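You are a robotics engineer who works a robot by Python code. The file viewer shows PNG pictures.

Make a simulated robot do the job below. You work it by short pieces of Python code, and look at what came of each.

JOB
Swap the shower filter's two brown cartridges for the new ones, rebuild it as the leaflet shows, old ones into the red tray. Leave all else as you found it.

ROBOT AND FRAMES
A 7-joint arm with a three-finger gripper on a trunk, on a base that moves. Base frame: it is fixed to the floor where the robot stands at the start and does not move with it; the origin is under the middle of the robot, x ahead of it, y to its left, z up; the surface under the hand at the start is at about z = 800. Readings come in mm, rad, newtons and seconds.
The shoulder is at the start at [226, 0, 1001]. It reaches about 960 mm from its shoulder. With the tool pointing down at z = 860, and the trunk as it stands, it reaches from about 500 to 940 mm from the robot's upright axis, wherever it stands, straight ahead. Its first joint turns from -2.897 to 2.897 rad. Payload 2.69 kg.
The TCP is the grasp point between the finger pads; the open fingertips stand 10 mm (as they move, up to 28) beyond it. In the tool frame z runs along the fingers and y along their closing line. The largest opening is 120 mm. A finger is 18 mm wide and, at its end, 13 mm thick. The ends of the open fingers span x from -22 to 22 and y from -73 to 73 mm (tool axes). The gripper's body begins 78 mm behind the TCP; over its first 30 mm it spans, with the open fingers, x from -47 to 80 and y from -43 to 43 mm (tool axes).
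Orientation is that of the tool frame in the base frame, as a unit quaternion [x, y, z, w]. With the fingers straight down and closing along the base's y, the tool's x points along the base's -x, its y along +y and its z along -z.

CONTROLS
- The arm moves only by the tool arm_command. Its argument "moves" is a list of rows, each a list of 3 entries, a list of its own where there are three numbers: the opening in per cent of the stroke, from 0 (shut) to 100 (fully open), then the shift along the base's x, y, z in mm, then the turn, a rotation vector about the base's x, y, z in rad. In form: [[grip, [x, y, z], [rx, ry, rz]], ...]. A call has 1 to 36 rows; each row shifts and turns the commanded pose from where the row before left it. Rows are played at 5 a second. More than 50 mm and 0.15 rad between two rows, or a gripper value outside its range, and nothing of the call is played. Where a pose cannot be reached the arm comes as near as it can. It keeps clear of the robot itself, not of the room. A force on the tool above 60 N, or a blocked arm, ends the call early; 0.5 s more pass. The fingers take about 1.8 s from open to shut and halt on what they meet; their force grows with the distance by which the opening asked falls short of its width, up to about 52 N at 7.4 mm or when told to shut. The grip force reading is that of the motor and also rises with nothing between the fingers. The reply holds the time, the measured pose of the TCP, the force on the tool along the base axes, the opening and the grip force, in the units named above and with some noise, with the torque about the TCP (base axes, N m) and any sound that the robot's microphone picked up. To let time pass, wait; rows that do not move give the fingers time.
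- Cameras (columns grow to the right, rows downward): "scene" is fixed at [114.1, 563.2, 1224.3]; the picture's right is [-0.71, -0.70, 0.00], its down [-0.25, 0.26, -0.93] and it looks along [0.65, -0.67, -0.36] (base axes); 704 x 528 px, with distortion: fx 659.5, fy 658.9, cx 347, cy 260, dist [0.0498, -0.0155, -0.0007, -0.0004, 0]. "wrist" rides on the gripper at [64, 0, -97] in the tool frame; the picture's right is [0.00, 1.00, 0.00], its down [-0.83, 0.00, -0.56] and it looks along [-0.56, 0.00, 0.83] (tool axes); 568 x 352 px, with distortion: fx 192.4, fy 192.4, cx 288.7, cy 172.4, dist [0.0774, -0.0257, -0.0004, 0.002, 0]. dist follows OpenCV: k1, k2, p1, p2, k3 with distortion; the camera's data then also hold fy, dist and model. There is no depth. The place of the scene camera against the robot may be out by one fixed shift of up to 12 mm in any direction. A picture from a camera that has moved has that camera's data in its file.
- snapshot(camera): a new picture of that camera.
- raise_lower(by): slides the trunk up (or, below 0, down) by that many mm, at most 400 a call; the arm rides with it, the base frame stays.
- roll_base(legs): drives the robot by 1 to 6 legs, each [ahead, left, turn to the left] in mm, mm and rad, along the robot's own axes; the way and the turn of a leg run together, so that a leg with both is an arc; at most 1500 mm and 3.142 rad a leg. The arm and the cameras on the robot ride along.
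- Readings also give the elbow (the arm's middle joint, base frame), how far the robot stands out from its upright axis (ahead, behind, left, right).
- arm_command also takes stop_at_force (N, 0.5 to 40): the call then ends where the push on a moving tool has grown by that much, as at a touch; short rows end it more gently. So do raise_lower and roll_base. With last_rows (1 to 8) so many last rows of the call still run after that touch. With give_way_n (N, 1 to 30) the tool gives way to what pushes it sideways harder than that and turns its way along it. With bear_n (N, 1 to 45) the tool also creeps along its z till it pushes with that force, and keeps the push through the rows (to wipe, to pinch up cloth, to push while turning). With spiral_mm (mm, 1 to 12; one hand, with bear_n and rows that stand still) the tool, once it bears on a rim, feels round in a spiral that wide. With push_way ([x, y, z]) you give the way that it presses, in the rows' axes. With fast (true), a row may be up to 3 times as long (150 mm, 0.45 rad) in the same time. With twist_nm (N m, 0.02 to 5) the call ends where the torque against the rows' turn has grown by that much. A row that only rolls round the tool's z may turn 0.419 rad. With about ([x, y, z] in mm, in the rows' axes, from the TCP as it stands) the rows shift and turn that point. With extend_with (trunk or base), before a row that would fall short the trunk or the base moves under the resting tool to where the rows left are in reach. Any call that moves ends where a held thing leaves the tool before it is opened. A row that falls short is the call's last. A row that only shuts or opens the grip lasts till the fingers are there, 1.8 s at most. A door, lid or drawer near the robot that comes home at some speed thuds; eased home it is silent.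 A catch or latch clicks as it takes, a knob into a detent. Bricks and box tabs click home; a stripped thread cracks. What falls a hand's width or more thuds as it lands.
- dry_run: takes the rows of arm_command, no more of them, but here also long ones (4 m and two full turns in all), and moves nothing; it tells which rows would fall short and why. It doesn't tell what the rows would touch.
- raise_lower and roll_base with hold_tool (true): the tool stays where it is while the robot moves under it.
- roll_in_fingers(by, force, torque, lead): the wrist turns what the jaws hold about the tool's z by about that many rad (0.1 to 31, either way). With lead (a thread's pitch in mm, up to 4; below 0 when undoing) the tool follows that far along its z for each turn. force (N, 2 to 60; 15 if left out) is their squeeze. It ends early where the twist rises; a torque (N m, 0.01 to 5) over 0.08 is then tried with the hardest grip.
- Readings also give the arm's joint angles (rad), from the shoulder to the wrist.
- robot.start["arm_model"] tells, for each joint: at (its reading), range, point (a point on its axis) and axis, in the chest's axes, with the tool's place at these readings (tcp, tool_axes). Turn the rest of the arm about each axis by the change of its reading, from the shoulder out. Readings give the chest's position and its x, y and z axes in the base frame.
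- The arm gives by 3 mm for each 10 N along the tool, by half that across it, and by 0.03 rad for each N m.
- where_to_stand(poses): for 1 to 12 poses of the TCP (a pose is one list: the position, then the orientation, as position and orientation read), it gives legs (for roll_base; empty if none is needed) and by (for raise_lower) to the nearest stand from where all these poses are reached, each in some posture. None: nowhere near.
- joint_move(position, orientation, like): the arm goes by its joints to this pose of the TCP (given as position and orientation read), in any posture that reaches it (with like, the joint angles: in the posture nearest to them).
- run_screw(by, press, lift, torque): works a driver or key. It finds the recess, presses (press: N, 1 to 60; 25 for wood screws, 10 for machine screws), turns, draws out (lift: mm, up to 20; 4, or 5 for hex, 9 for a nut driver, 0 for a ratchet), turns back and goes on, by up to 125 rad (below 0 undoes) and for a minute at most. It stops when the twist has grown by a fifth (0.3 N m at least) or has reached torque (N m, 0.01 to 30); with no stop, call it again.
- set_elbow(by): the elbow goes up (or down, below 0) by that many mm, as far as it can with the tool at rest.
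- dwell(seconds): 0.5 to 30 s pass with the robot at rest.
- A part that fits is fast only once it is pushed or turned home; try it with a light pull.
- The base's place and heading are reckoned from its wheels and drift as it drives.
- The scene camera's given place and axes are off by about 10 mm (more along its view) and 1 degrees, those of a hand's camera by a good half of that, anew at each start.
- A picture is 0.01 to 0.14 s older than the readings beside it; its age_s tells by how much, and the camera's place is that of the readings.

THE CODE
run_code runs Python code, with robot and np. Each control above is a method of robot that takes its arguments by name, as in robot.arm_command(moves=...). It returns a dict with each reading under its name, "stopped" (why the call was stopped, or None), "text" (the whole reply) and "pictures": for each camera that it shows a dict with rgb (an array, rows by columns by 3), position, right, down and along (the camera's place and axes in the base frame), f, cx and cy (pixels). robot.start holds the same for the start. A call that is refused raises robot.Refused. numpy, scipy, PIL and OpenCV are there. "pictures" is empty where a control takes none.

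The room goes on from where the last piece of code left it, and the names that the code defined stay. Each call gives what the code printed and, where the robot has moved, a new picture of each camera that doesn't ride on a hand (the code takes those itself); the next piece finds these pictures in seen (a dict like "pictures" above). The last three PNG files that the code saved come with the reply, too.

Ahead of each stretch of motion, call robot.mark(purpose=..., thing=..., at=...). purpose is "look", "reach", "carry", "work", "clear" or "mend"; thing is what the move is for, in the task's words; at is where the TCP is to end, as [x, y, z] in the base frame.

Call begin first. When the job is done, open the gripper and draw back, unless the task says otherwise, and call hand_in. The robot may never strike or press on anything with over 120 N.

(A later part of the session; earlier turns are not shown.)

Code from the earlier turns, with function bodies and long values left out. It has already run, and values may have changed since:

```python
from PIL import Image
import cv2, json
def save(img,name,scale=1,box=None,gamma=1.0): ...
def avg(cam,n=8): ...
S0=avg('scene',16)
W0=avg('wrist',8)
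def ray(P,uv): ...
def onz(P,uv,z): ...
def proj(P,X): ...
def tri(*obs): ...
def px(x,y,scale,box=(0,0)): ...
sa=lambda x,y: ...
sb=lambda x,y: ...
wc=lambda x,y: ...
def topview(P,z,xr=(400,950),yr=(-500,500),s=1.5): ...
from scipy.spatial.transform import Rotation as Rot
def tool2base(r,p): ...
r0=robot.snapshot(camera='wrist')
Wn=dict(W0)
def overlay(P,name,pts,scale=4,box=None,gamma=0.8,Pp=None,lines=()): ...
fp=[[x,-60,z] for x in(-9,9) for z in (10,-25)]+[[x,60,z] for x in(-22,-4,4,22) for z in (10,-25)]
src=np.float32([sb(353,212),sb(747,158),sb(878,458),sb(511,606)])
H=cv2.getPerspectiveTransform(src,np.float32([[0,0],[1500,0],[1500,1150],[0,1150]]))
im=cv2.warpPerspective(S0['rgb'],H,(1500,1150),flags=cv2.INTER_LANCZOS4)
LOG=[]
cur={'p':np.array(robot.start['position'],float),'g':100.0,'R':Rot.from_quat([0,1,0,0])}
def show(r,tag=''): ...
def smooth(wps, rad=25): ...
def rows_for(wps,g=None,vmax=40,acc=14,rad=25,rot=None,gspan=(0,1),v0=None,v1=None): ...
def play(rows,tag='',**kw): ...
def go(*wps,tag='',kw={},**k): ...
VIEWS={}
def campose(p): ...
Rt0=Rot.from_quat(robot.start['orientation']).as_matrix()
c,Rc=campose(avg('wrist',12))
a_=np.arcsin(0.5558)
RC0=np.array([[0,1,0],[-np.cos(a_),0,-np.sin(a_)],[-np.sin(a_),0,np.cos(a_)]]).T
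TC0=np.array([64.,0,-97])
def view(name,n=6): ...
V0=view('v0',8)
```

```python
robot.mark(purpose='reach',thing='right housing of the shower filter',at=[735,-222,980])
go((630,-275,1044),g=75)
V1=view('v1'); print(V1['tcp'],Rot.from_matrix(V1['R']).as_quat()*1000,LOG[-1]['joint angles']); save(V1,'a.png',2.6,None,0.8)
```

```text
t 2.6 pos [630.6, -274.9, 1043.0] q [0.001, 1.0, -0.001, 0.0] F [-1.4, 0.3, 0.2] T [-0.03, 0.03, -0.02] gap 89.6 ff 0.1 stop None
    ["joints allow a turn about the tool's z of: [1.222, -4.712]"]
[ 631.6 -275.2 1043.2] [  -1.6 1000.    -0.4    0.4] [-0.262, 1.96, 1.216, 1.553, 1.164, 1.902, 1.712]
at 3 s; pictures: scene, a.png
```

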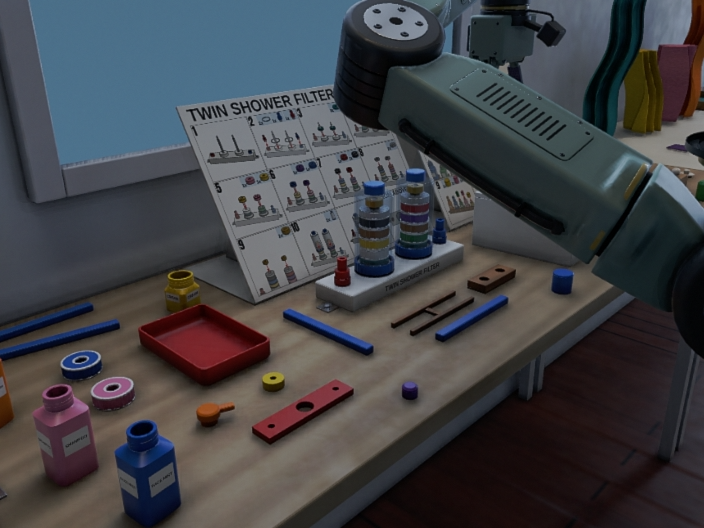

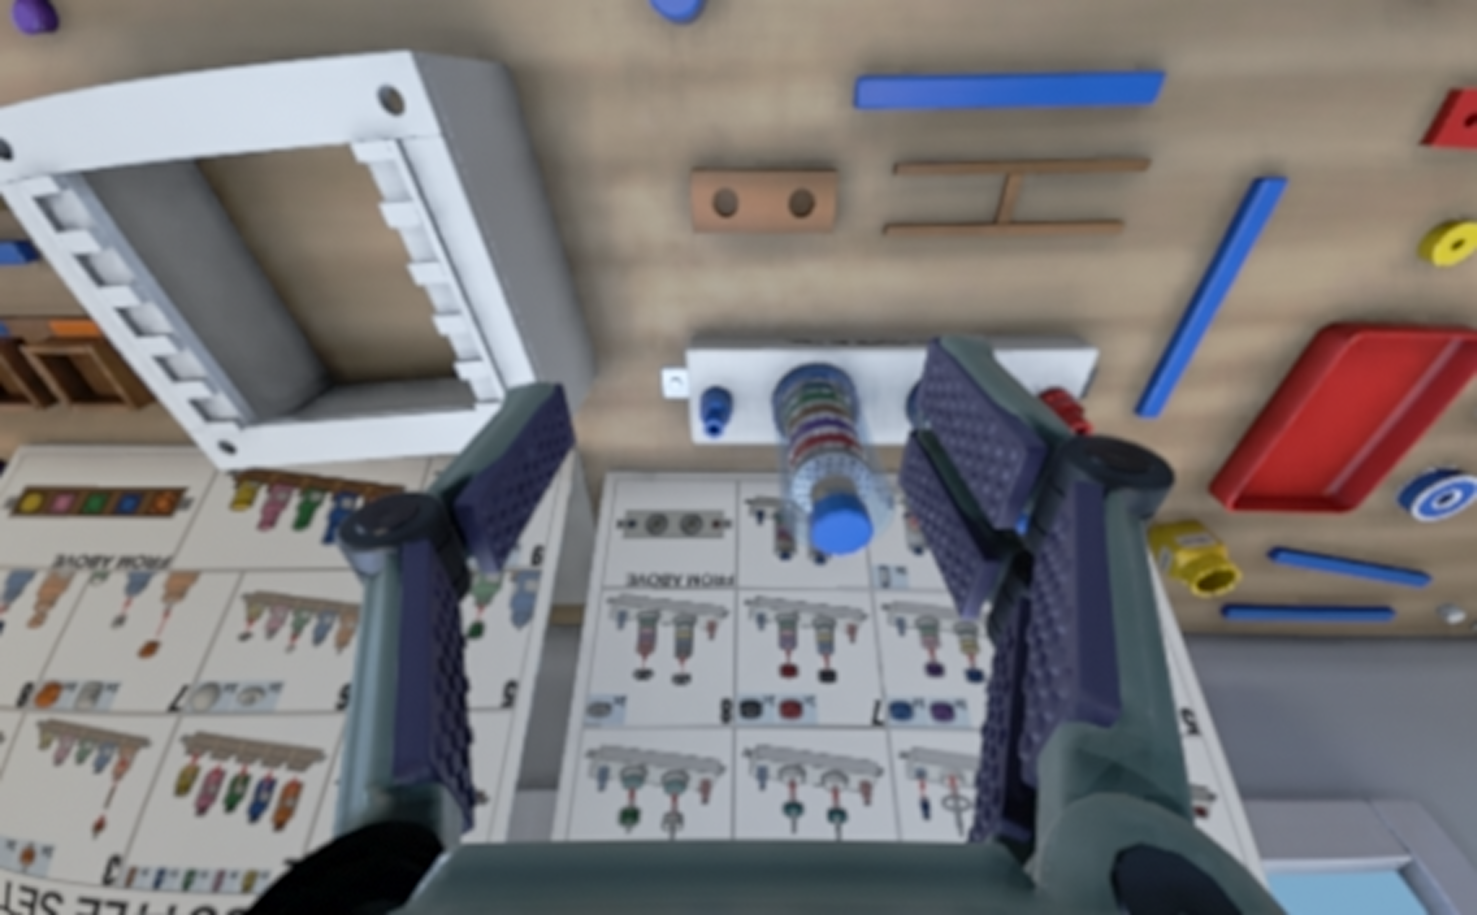

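```python
w1=lambda x,y:px(x,y,2.6)
for k,a,b in [('knob',wc(458,880),w1(841,530)),('hole1',wc(254,347),w1(725,202)),('hole2',wc(365,347),w1(801,203)),('conn',wc(224,652),w1(714,428)),('bluenew',wc(1345,713),w1(1446,498)),('yellow',wc(1340,400),w1(1458,245)),('bFR',wc(172,520),w1(686,349)),('bBR',wc(168,635),w1(694,442))]:
    print(k,*tri((V0,a),(V1,b)))
```

```text
knob [ 739.3 -231.1  955.7] [0.5, 0.5]
hole1 [ 613.9 -291.9  809.9] [0.9, 0.9]
hole2 [ 614.4 -246.9  809. ] [0.7, 0.7]
conn [ 739.  -300.3  860.2] [0.9, 0.9]
bluenew [834.7 277.6 808.5] [1.0, 1.0]
yellow [642.6 149.5 804.1] [1.6, 1.6]
bFR [ 702.7 -321.1  816.5] [1.3, 1.3]
bBR [ 777.7 -320.   817.8] [1.1, 1.1]
at 3 s; pictures: none, as the robot has not moved
```

```python
go((733,-230,1020),g=48)
V2=view('v2'); print(V2['tcp'],Rot.from_matrix(V2['R']).as_quat()*1000,LOG[-1]['joint angles']); save(V2,'a.png',2.6,None,0.8)
save(V2,'b.png',8,(200,110,380,270),0.8)
```

```text
t 4.2 pos [732.0, -231.4, 1019.7] q [0.003, 1.0, 0.002, -0.002] F [-0.4, 0.9, 0.5] T [-0.01, -0.03, 0.01] gap 58.2 ff 0.1 stop None
    ["joints allow a turn about the tool's z of: [0.873, -5.061]"]
[ 732.5 -230.7 1020.1] [   0.3 1000.     1.1   -2.5] [-0.272, 1.906, 1.297, 1.311, 1.299, 1.915, 2.016]
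at 4 s; pictures: scene, a.png, b.png
```

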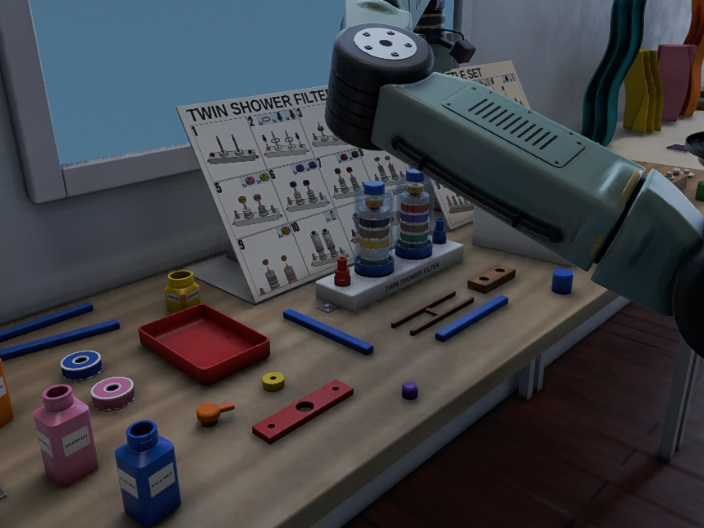

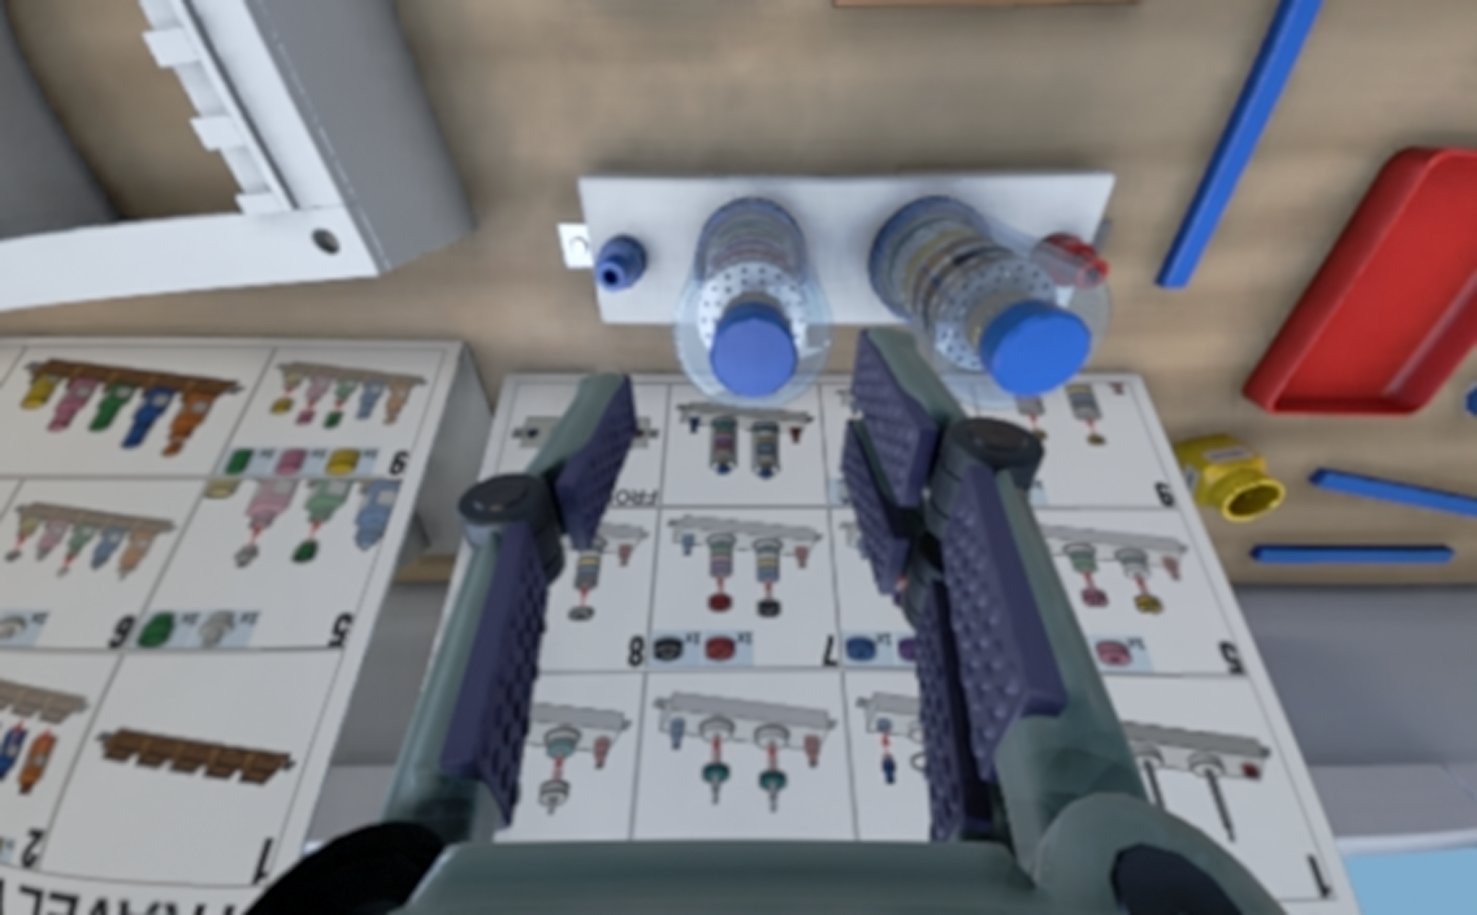

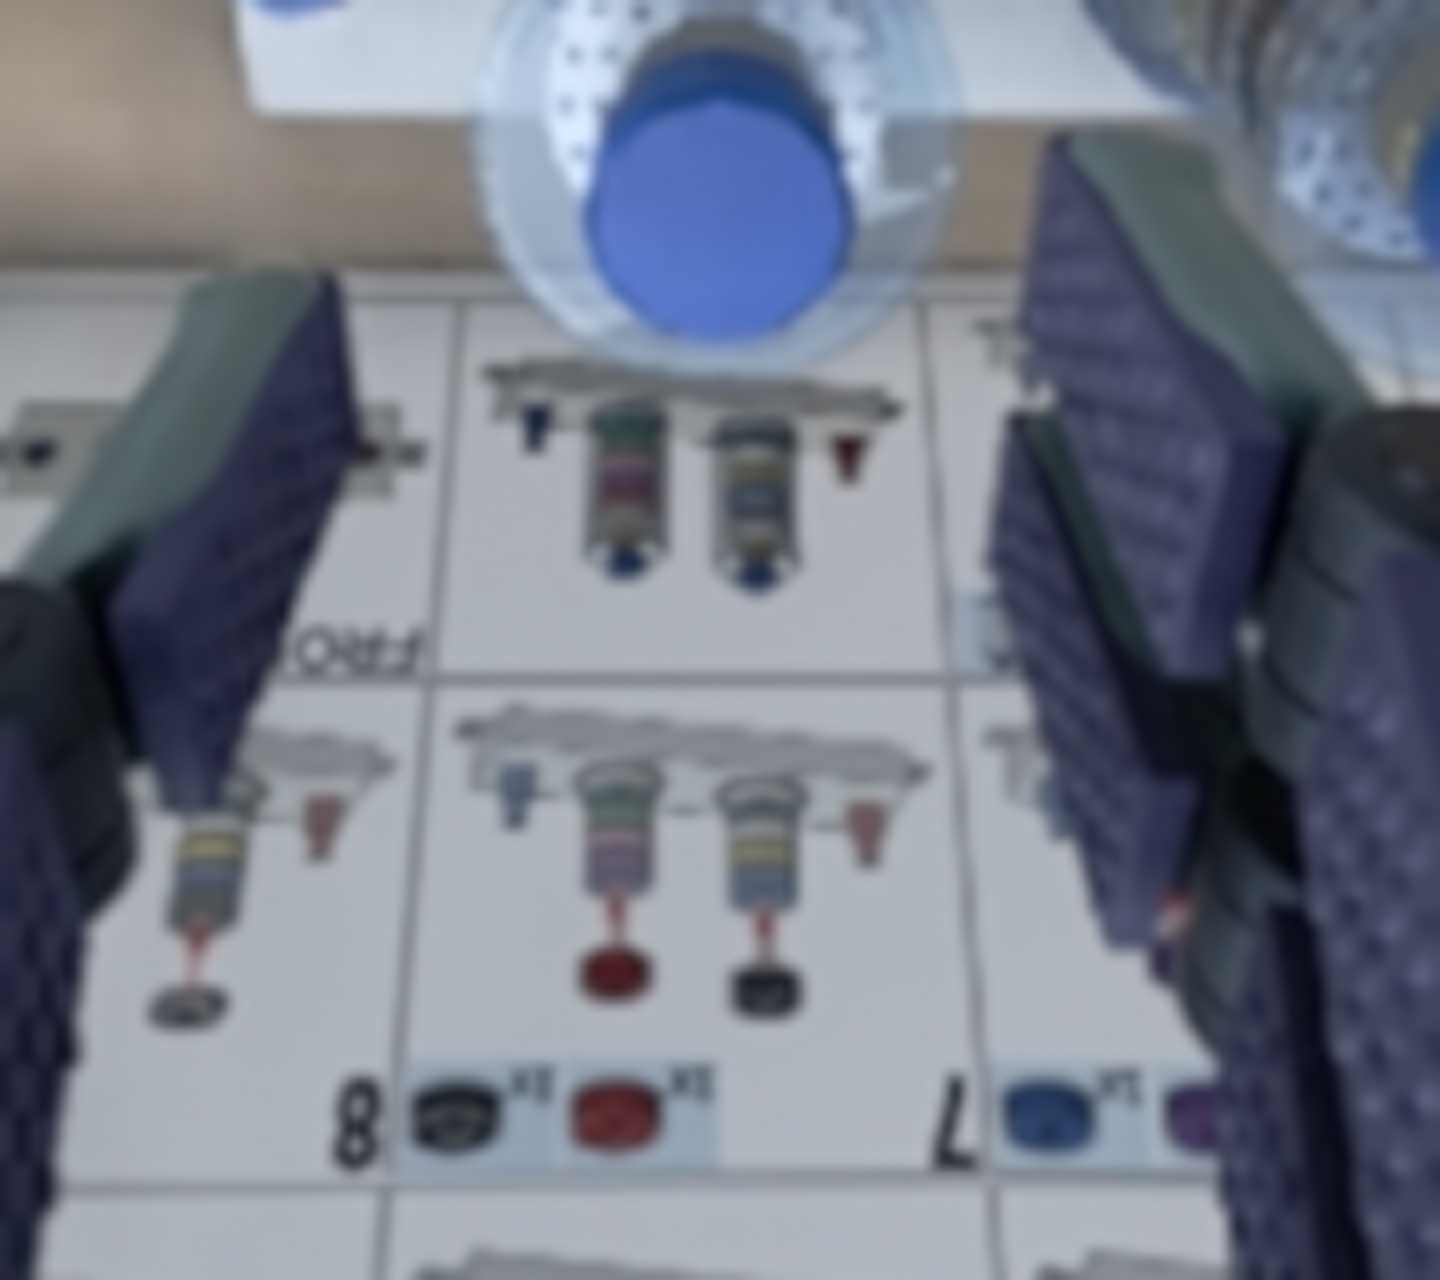

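```python
print(LOG[-1]['elbow'])
save(V1,'a.png',5,(220,10,520,280),0.8)
save(V2,'b.png',5,(190,50,490,290),0.8)
save(V0,'c.png',5,(230,110,500,330),0.8)
```

```text
[560.6, 58.1, 1128.2]
at 4 s; pictures: a.png, b.png, c.png
```

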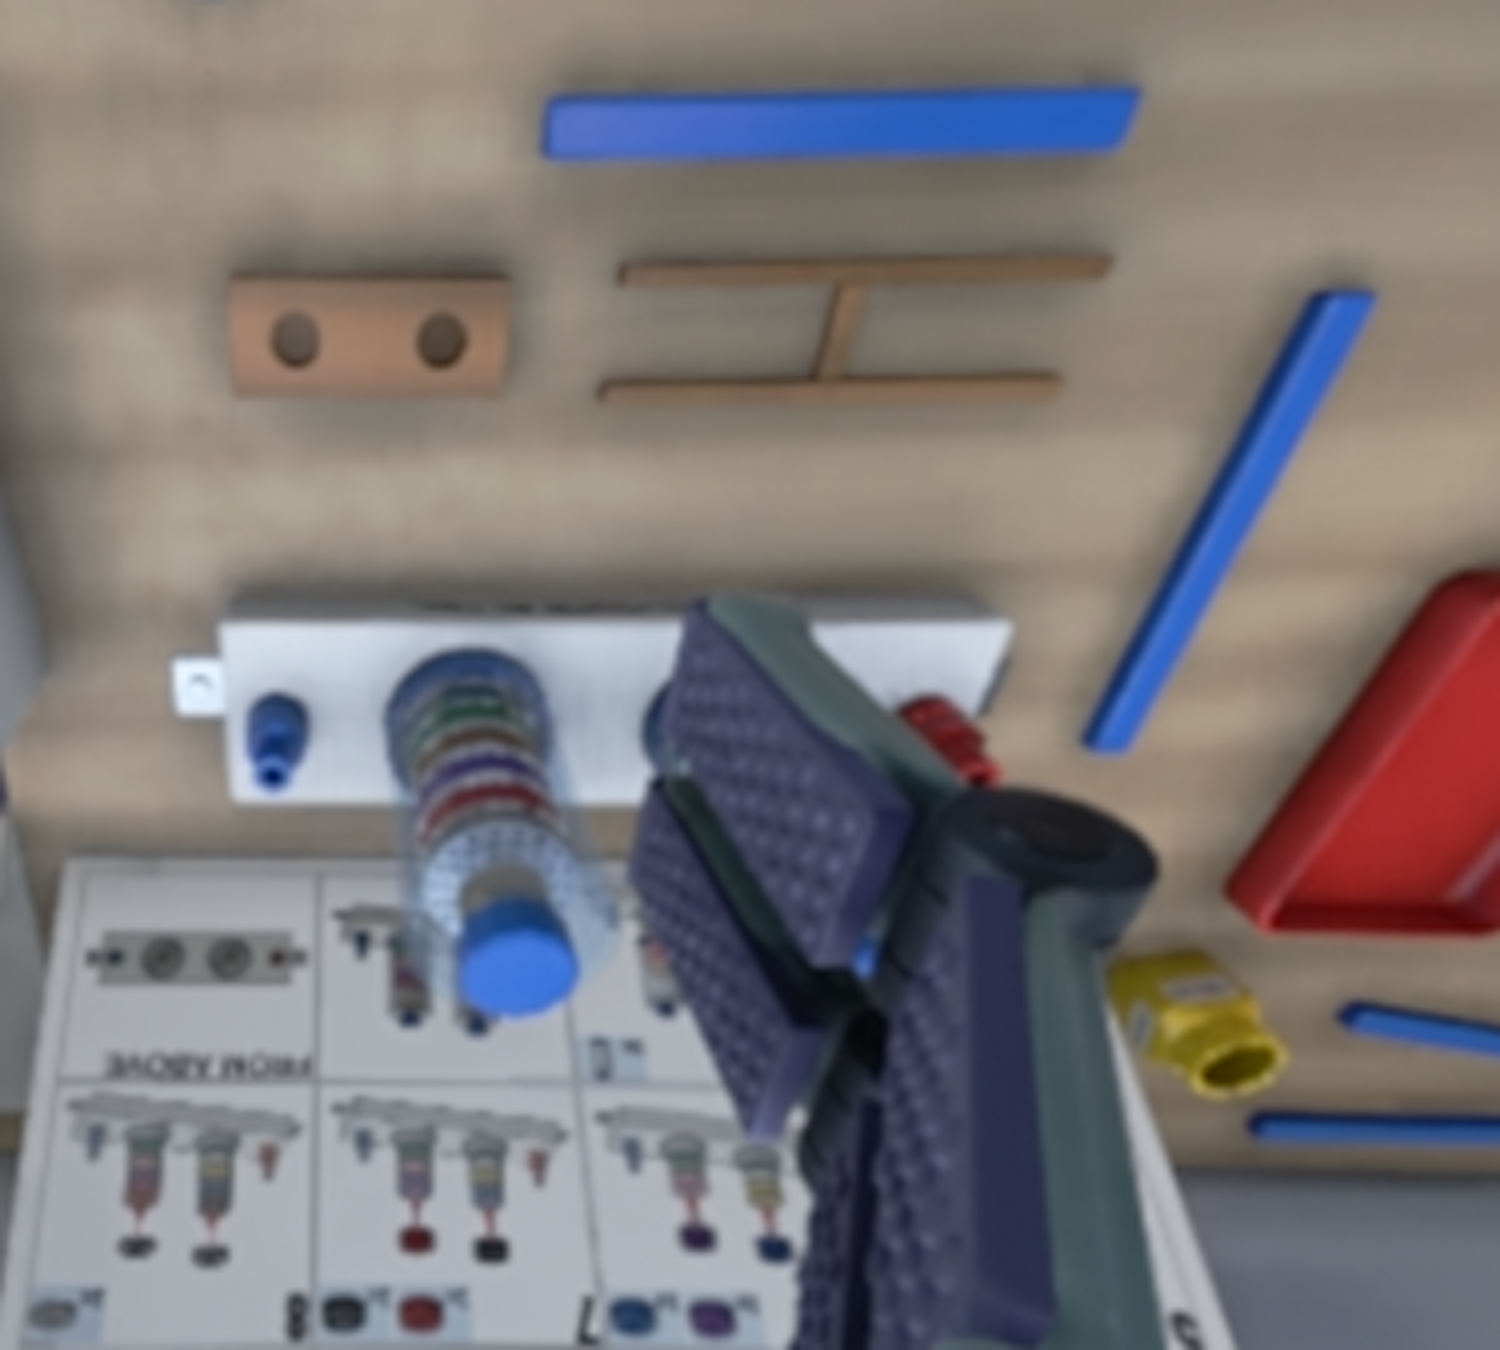

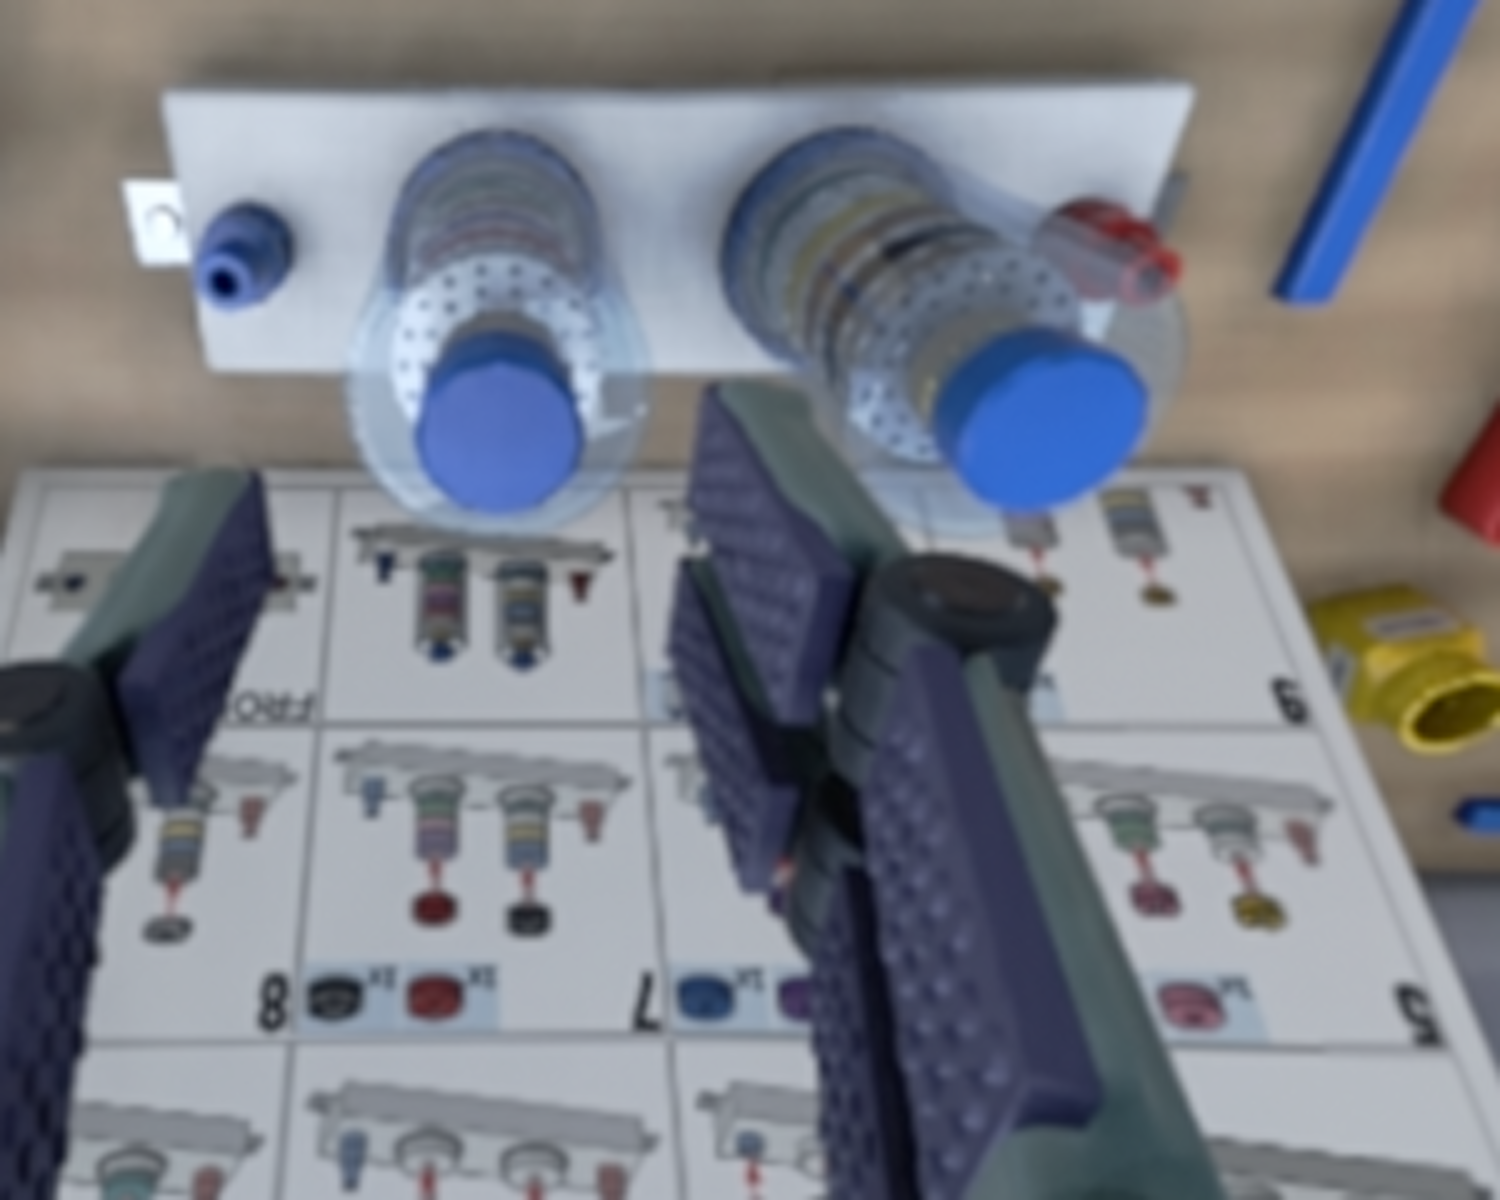

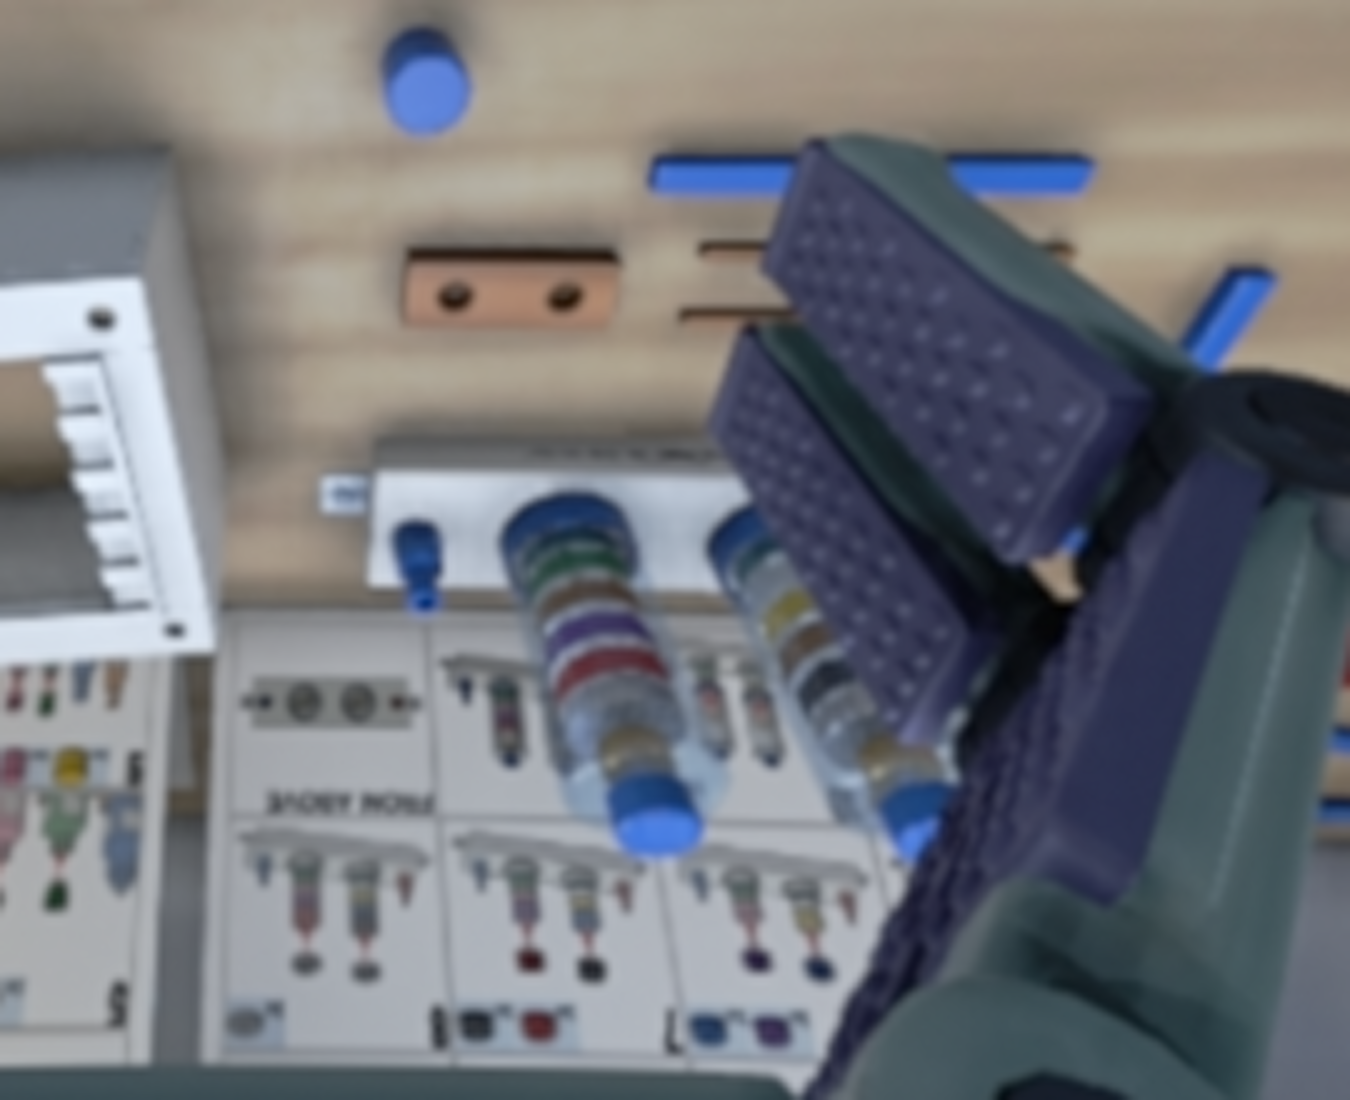

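```python
from scipy.optimize import least_squares
sl=lambda x,y:px(x,y,5,(165,65)); sf=lambda x,y:px(x,y,5,(300,150))
c0=lambda x,y:px(x,y,5,(230,110)); c1=lambda x,y:px(x,y,5,(220,10)); c2=lambda x,y:px(x,y,5,(190,50))
OBS={'s':dict(red7=sl(921,523),black7=sl(862,528),redicon=sl(895,460),blackicon=sl(949,444),blueicon=sl(738,498),purpleicon=sl(675,516),purple6=sl(707,588),blue6=sl(641,597),g8R=sl(1113,465),g8L=sl(1060,470),pink5=sl(461,662),yellow5=sl(385,671),pinkicon=sl(424,577),nut9=sl(502,985),bFL=sf(268,735),bFR=sf(818,476),redconn=sa(170,985),conn=sa(1152,598),knobL=sa(490,235),knobR=sa(905,110),hole1=sf(1000,601),hole2=sf(920,642),boxhole=sf(932,207),bluecap=sb(1125,546),purplecap=sb(820,772),yellow=sb(547,756),bluenew=sb(163,718),pinknew=sb(226,774),redhole=sb(671,777)),
'v0':dict(red7=c0(530,960),black7=c0(591,969),redicon=c0(539,1025),blackicon=c0(476,1024),blueicon=c0(708,1029),purpleicon=c0(773,1030),purple6=c0(757,959),blue6=c0(820,969),g8R=c0(306,963),g8L=c0(366,971),knobR=c0(659,829),conn=c0(424,601),hole1=c0(454,296),hole2=c0(565,296),bFR=c0(371,471),bBR=c0(368,586),boxhole=c0(174,629),boxhole2=c0(101,318),bluecap=wc(228,143),purplecap=wc(1328,97),yellow=wc(1340,400),bluenew=wc(1345,713),pinknew=wc(1473,598),redhole=wc(1358,256)),
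'v1':dict(red7=c1(417,1240),black7=c1(491,1249),redicon=c1(420,1312),blackicon=c1(343,1311),blueicon=c1(632,1315),purpleicon=c1(712,1318),purple6=c1(697,1238),blue6=c1(774,1248),g8R=c1(137,1246),g8L=c1(210,1255),knobR=c1(520,970),conn=c1(272,775),hole1=c1(295,339),hole2=c1(441,340),bFR=c1(219,622),bBR=c1(233,802),bFL=c1(1015,622),boxhole2=w1(391,100),bluenew=w1(1446,498),yellow=w1(1458,245)),
'v2':dict(red7=c2(434,908),black7=c2(528,918),redicon=c2(434,997),blackicon=c2(334,998),blueicon=c2(705,997),g8L=c2(167,929),pink5=c2(1155,898),yellow5=c2(1258,911),pinkicon=c2(1190,1004),nut9=c2(1158,595),knobR=c2(500,436),knobL=c2(1048,428),conn=c2(224,283),redconn=c2(1152,270),bFR=c2(162,92),bBR=c2(210,370),bFL=c2(1196,86),boxhole=w1(326,241))}
f0=lambda x,y:px(x,y,4,(100,120)); f2=lambda x,y:px(x,y,8,(200,110))
FX=[(9,-1),(-9,-1),(22,1),(4,1),(-4,1),(-22,1)]
FING={'v0':[f0(336,143),f0(370,238),f0(1168,73),f0(1131,172),f0(1117,222),f0(1087,298)],
'v1':[w1(560,385),w1(575,441),c1(693,603),c1(662,715),c1(652,785),c1(630,870)],
'v2':[f2(333,275),f2(358,445),f2(1048,137),f2(1022,318),f2(1012,415),f2(990,570)]}
FING['v1'][3]=None
def mk(P,c,R):
    Q=dict(P); Q.update(position=c,right=R[:,0],down=R[:,1],along=R[:,2]); return Q
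def rv(v): return Rot.from_rotvec(v).as_matrix()
def wcam(V,m,d=np.zeros(6)):
    R=rv(d[3:])@V['R']; return mk(V,V['tcp']+d[:3]+R@(TC0+m[:3]),R@rv(m[3:])@RC0)
def scam(P,m):
    c,R=campose(S0); U,_,Vt=np.linalg.svd(R); return mk(P,c+m[:3],rv(m[3:])@U@Vt)
def BA(extra=None,verbose=True):
    vs=[k for k in OBS if k!='s']; names=sorted({n for o in OBS.values() for n in o if sum(n in q for q in OBS.values())>1})
    cams={'s':S0,**VIEWS}; X0=np.array([tri(*[(cams[k],o[n]) for k,o in OBS.items() if n in o])[0] for n in names])
    fv=list(FING)
    def unpack(x):
        i=12; D=x[i:i+6*len(vs)].reshape(-1,6); i+=6*len(vs); tz=x[i:i+len(fv)]; i+=len(fv); e=x[i:i+2]; i+=2
        return x[:6],x[6:12],D,tz,e,x[i:].reshape(-1,3)
    def res(x,parts=False):
        m,ms,D,tz,e,X=unpack(x); out={}; XX=dict(zip(names,X))
        for k,o in OBS.items():
            C=scam(S0,ms) if k=='s' else wcam(VIEWS[k],m,D[vs.index(k)])
            ns=[n for n in o if n in XX]
            out[k]=((proj(C,[XX[n] for n in ns])-np.array([o[n] for n in ns]))/0.35).ravel()
        C=mk(V0,TC0+m[:3],rv(m[3:])@RC0)
        for j,k in enumerate(fv):
            idx=[i for i in range(6) if FING[k][i] is not None]
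            P=[[FX[i][0]+e[0]*(1 if i%2 else -1),FX[i][1]*(VIEWS[k]['gap']/2+e[1]),tz[j]] for i in idx]
            out['f'+k]=((proj(C,P)-np.array([FING[k][i] for i in idx]))/0.7).ravel()
        out['prior']=np.r_[m[:3]/4,m[3:]/0.008,ms[:3]/12,ms[3:]/0.015,(D[:,:3]/0.5).ravel(),(D[:,3:]/0.002).ravel(),(tz[0]-9.5)/0.7,e/0.7]
        z=lambda a,b:(XX[a][2]-XX[b][2])/0.3
        out['geo']=np.array([z('bFR','bFL'),z('bFR','bBR'),z('knobL','knobR'),z('conn','redconn'),z('hole1','hole2'),z('bluenew','pinknew'),z('boxhole','boxhole2')]+(extra(XX) if extra else []))
        return out if parts else np.concatenate(list(out.values()))
    x0=np.r_[np.zeros(12+6*len(vs)),np.full(len(fv),15.),0,0,X0.ravel()]
    s=least_squares(res,x0,loss='soft_l1',x_scale='jac'); m,ms,D,tz,e,X=unpack(s.x)
    sd=np.sqrt(np.diag(np.linalg.inv(s.jac.T@s.jac)))
    if verbose:
        print('mount',m[:3],m[3:]*1000,'sd',sd[:3],sd[3:6]*1000); print('scene',ms[:3],ms[3:]*1000); print('tips',dict(zip(fv,np.round(tz,1))),e)
        print(np.c_[D[:,:3],D[:,3:]*1000]); print({k:round(float(np.sqrt(np.mean(v**2))),2) for k,v in res(s.x,True).items()})
    return m,ms,dict(zip(vs,D)),dict(zip(names,X))
M,MS,DD,XX=BA()
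for k in ['knobR','knobL','conn','redconn','bFR','bBR','bFL','hole1','bluenew','pinknew','yellow','bluecap','purplecap','boxhole','boxhole2','redhole']: print(k,XX[k])
```

```text
mount [2.9 1.7 2.8] [-3.3 -4.6 -9.6] sd [0.6 0.5 1.1] [3.  3.4 2.5]
scene [ 12.1 -10.2 -17.9] [16.9  0.5 -9.9]
tips {'v0': np.float64(9.4), 'v1': np.float64(20.5), 'v2': np.float64(26.3)} [0.6 0.6]
[[ 0.1 -0.1  0.2  0.4 -0.1 -0.4]
 [-0.6 -0.  -0.  -1.2 -0.6  0.2]
 [ 0.3  0.1 -0.2  1.2  0.5 -0.1]]
{'s': 0.78, 'v0': 0.54, 'v1': 0.54, 'v2': 0.46, 'fv0': 0.65, 'fv1': 0.73, 'fv2': 0.5, 'prior': 0.64, 'geo': 0.2}
knobR [ 734.1 -226.8  956.6]
knobL [ 733.3 -132.7  956.6]
conn [ 734.3 -295.8  862.1]
redconn [732.2 -63.7 862.1]
bFR [ 697.6 -315.4  821. ]
bBR [ 772.2 -314.9  821. ]
bFL [695.9 -44.8 820.9]
hole1 [ 611.6 -288.   809. ]
bluenew [825.9 280.2 811.1]
pinknew [743.8 284.5 810.9]
yellow [635.  149.6 806. ]
bluecap [ 520.6 -308.7  823.2]
purplecap [511.1  58.2 805.9]
boxhole [ 715.  -399.1  891.8]
boxhole2 [ 567.7 -413.9  891.8]
redhole [571.3 114.2 803. ]
at 4 s; pictures: none, as the robot has not moved
```

```python
def W(name): return wcam(VIEWS[name],M,DD.get(name,np.zeros(6)))
SC=scam(S0,MS)
def circ(c,r,z=None,a0=0,a1=2*np.pi,n=48):
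    t=np.linspace(a0,a1,n); return np.c_[c[0]+r*np.cos(t),c[1]+r*np.sin(t),np.full(n,c[2] if z is None else z)]
TR=np.array([733.9,-226.8]); TL=np.array([733.1,-132.8])
def front_z(P,c,r,uv):
    o,d=ray(P,uv); dv=np.array(c[:2])-o[:2]; dist=np.linalg.norm(dv)-r
    return o[2]+d[2]*dist/np.linalg.norm(d[:2])
for n,u,v,r in [('knob top',490,262,15),('knob bot',490,350,15),('nut top',490,413,13),('nut bot',490,487,13),('gray top',490,535,22),('gray bot',490,590,22),('black/brown',490,690,22),('brown/yellow',490,792,22),('yellow/white',490,897,22),('white/teal',490,998,22),('ring top',490,1060,29),('ring bot',490,1158,29)]:
    print('L',n,round(front_z(SC,TL,r,sa(u,v)),1))
for n,u,v,r in [('knob top',905,135,15),('knob bot',905,222,15),('nut top',905,275,13),('nut bot',905,345,13),('gray top',900,388,22),('gray bot',900,442,22),('red/purple',897,540,22),('purple/brown',893,637,22),('brown/green',890,732,22),('green/teal',890,830,22),('ring top',888,885,29),('ring bot',888,982,29)]:
    print('R',n,round(front_z(SC,TR,r,sa(u,v)),1))
dL=np.linalg.norm(np.r_[TL,900]-SC['position']); print('mm per 10x px',dL/659.5/10, 'disc',302*dL/6595,'nut',172*dL/6595,'knob',205*dL/6595,'ring',392*dL/6595)
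Image.fromarray(topview(SC,796)).save('a.png')
for n,uv in [('tab',c2(160,222))]: print(n,tri((W('v2'),uv),(W('v1'),c1(200,687)),(W('v0'),c0(345,494))))
ls=[circ(T,r,z) for T in (TR,TL) for r,z in [(15.5,956.6),(29,821),(29,944)]]
overlay(W('v2'),'b.png',[],6,(230,60,440,170),lines=ls)
```

```text
L knob top 957.3
L knob bot 944.5
L nut top 934.6
L nut bot 923.6
L gray top 919.3
L gray bot 911.1
L black/brown 896.1
L brown/yellow 880.5
L yellow/white 864.3
L white/teal 848.5
L ring top 841.6
L ring bot 826.1
R knob top 957.2
R knob bot 943.8
R nut top 935.0
R nut bot 924.0
R gray top 919.9
R gray bot 911.4
R red/purple 895.8
R purple/brown 880.1
R brown/green 864.7
R green/teal 848.5
R ring top 842.0
R ring bot 825.9
mm per 10x px 0.1464221580550516 disc 44.21949173262558 nut 25.18461118546887 knob 30.016542401285577 ring 57.397485957580216
tab (array([ 733.2, -327.5,  800.1]), [1.0, 0.4, 0.9])
at 4 s; pictures: a.png, b.png
```

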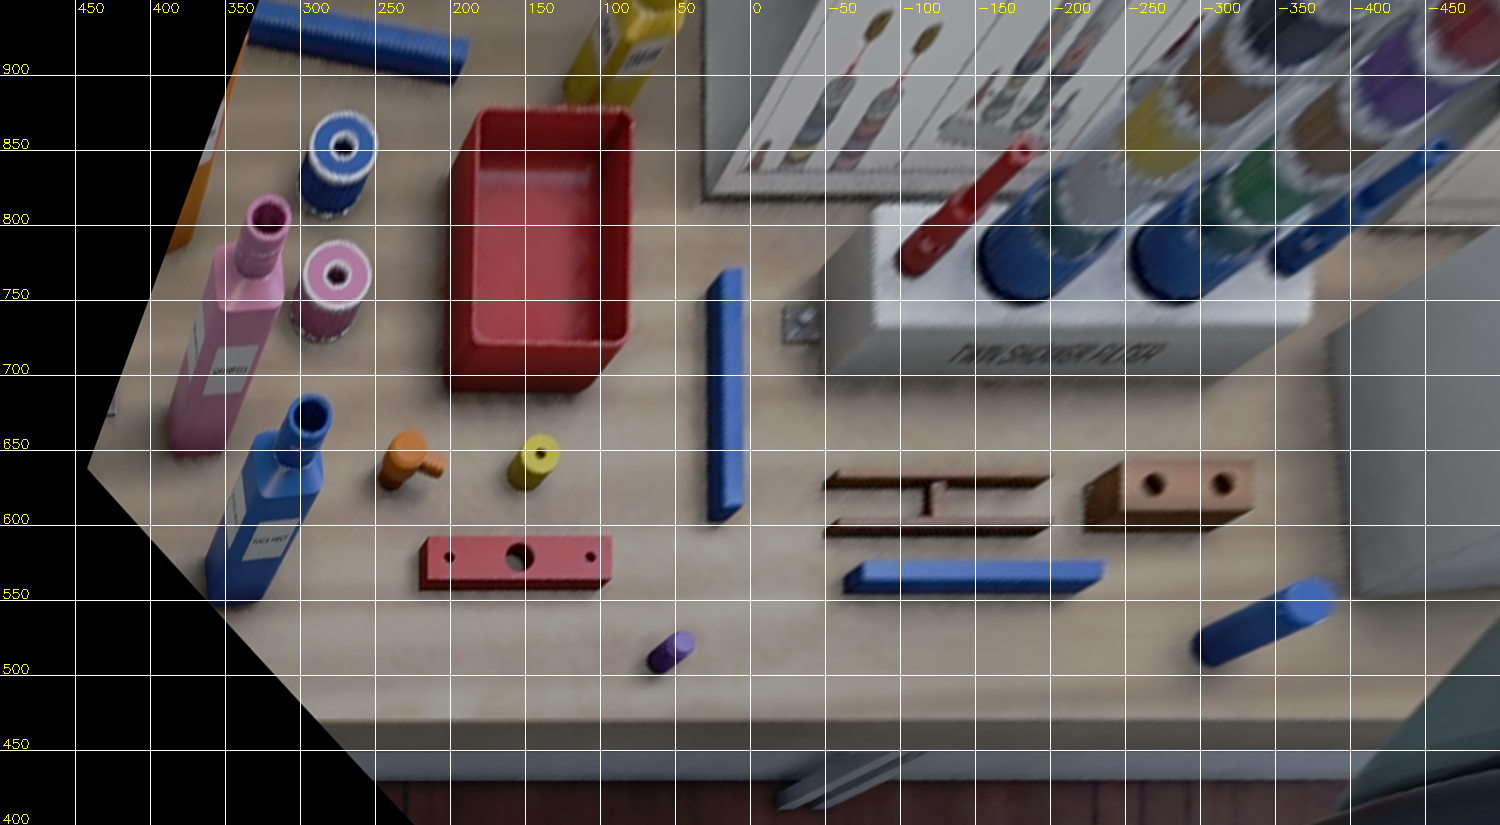

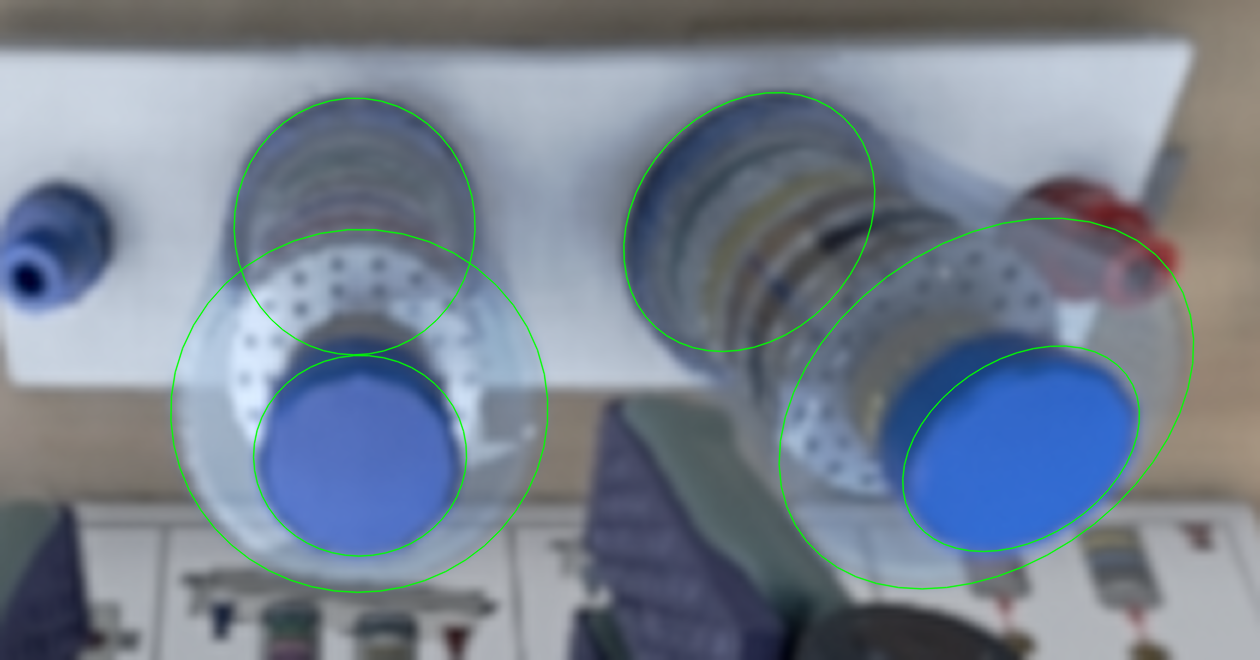

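```python
TR=np.array([734.3,-226.8]); TL=np.array([733.5,-132.8])
def grip(g,tag='grip',n=1):
    return play([[float(g),[0,0,0],[0,0,0]]]*n,tag)
go((*TR,1000),(*TR,974.5),g=37,rad=12,vmax=25)
grip(18)
V3=view('v3'); save(V3,'a.png',6,(190,90,390,260),0.8)
robot.mark(purpose='work',thing='right housing: pull it off its seat',at=[*TR,990])
r=play([[18,[0,0,3],[0,0,0]]]*5,'pull',stop_at_force=25)
```

```text
t 5.4 pos [734.6, -228.1, 976.3] q [0.0, 1.0, 0.0, 0.001] F [-0.6, 1.6, 5.5] T [0.02, 0.01, 0.0] gap 43.8 ff 0.1 stop None
    ["joints allow a turn about the tool's z of: [1.047, -5.061]"]
grip t 6.8 pos [734.6, -227.8, 976.7] q [0.0, 1.0, 0.0, 0.002] F [0.8, -0.1, 4.5] T [0.04, 0.06, -0.06] gap 29.3 ff 48.1 stop None
    ['mean force: [-0.01, 0.87, 5.5]', "joints allow a turn about the tool's z of: [1.047, -5.061]"]
pull t 8.6 pos [734.8, -227.9, 976.7] q [0.001, 1.0, 0.001, -0.002] F [0.2, 0.0, -2.5] T [0.15, 0.1, 0.07] gap 29.3 ff 49.9 stop stopped in row 5: the force on the tool changed by as much as was asked; the commanded pose now lies on the row's line, as far along as the tool got
    ["joints allow a turn about the tool's z of: [1.047, -5.061]", "stopped in row 5: the force on the tool changed by as much as was asked; the commanded pose now lies on the row's line, as far along as the tool got"]
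at 9 s; pictures: scene, a.png
```

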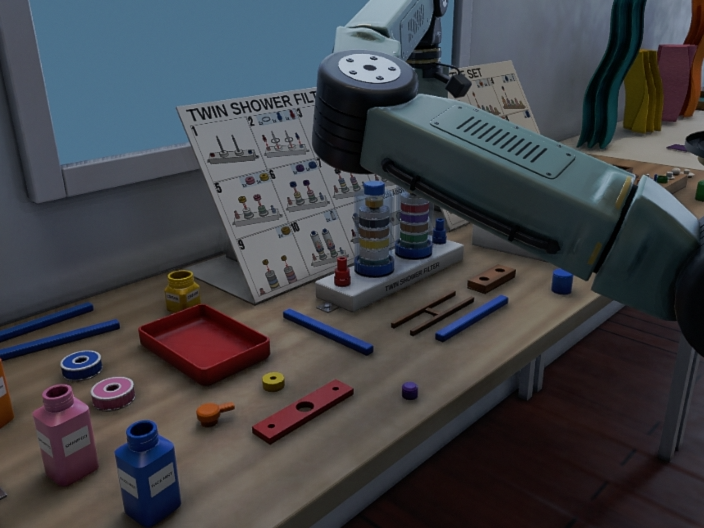

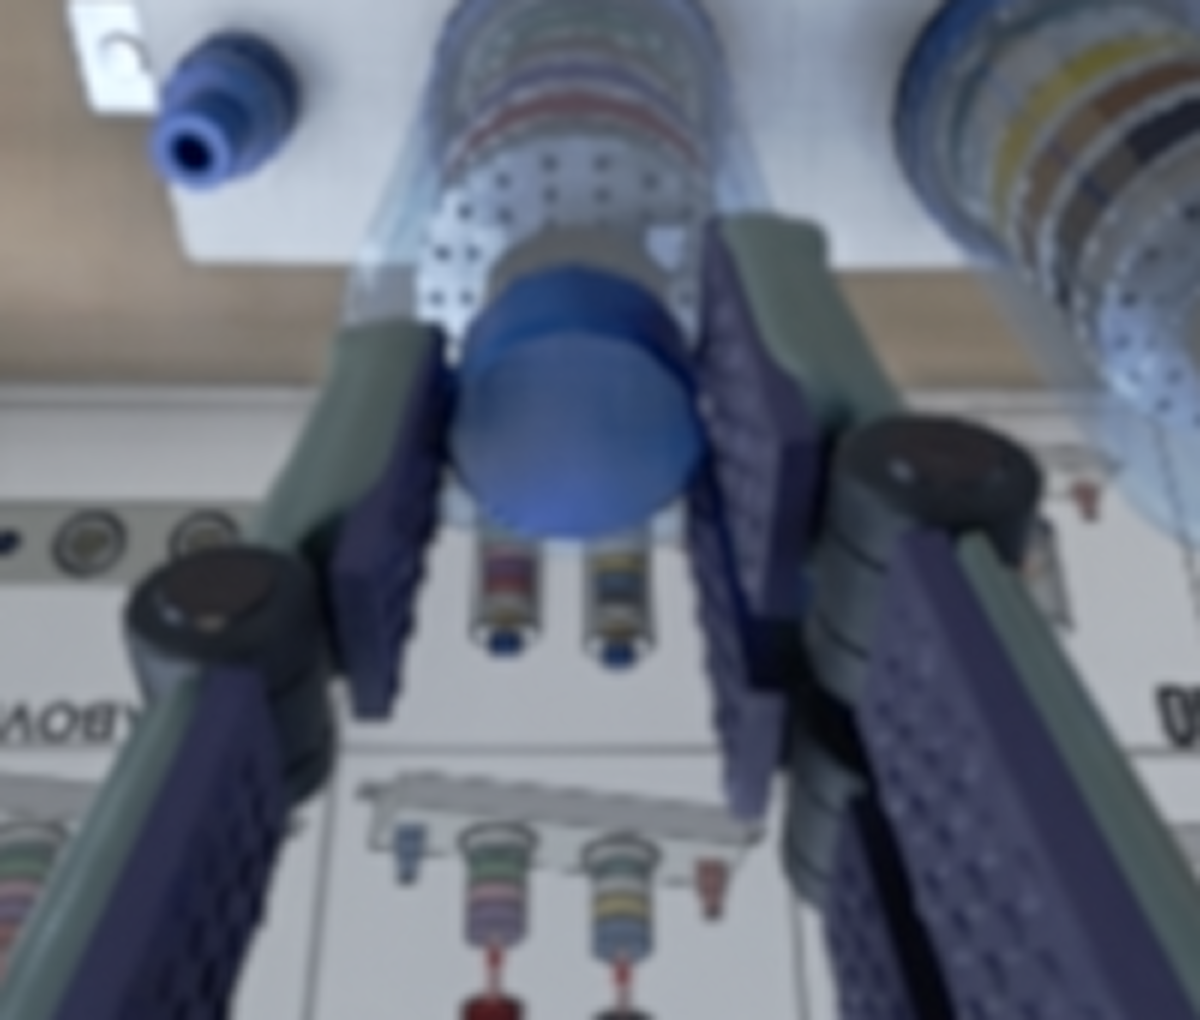

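```python
Sa=avg('scene',6)
robot.mark(purpose='work',thing='right housing: turn it loose',at=[*TR,977])
r=play([[18,[0,0,0],[0,0,0.1]]]*6,'twist',twist_nm=0.7)
print(Rot.from_quat(r['orientation']).as_matrix()[:,0])
V4=view('v4'); Sb=avg('scene',6)
save(V4,'a.png',5,(170,60,410,260),0.8)
save(np.hstack([Sa['rgb'][180:285,345:455],Sb['rgb'][180:285,345:455]]),'b.png',7,None,0.7)
```

```text
twist t 10.2 pos [733.4, -227.1, 976.5] q [-0.295, 0.955, 0.0, -0.002] F [-1.8, 0.6, -2.7] T [0.01, -0.06, 0.0] gap 29.3 ff 49.8 stop None
    ["joints allow a turn about the tool's z of: [1.571, -4.538]"]
[-0.8 -0.6  0. ]
at 10 s; pictures: scene, a.png, b.png
```

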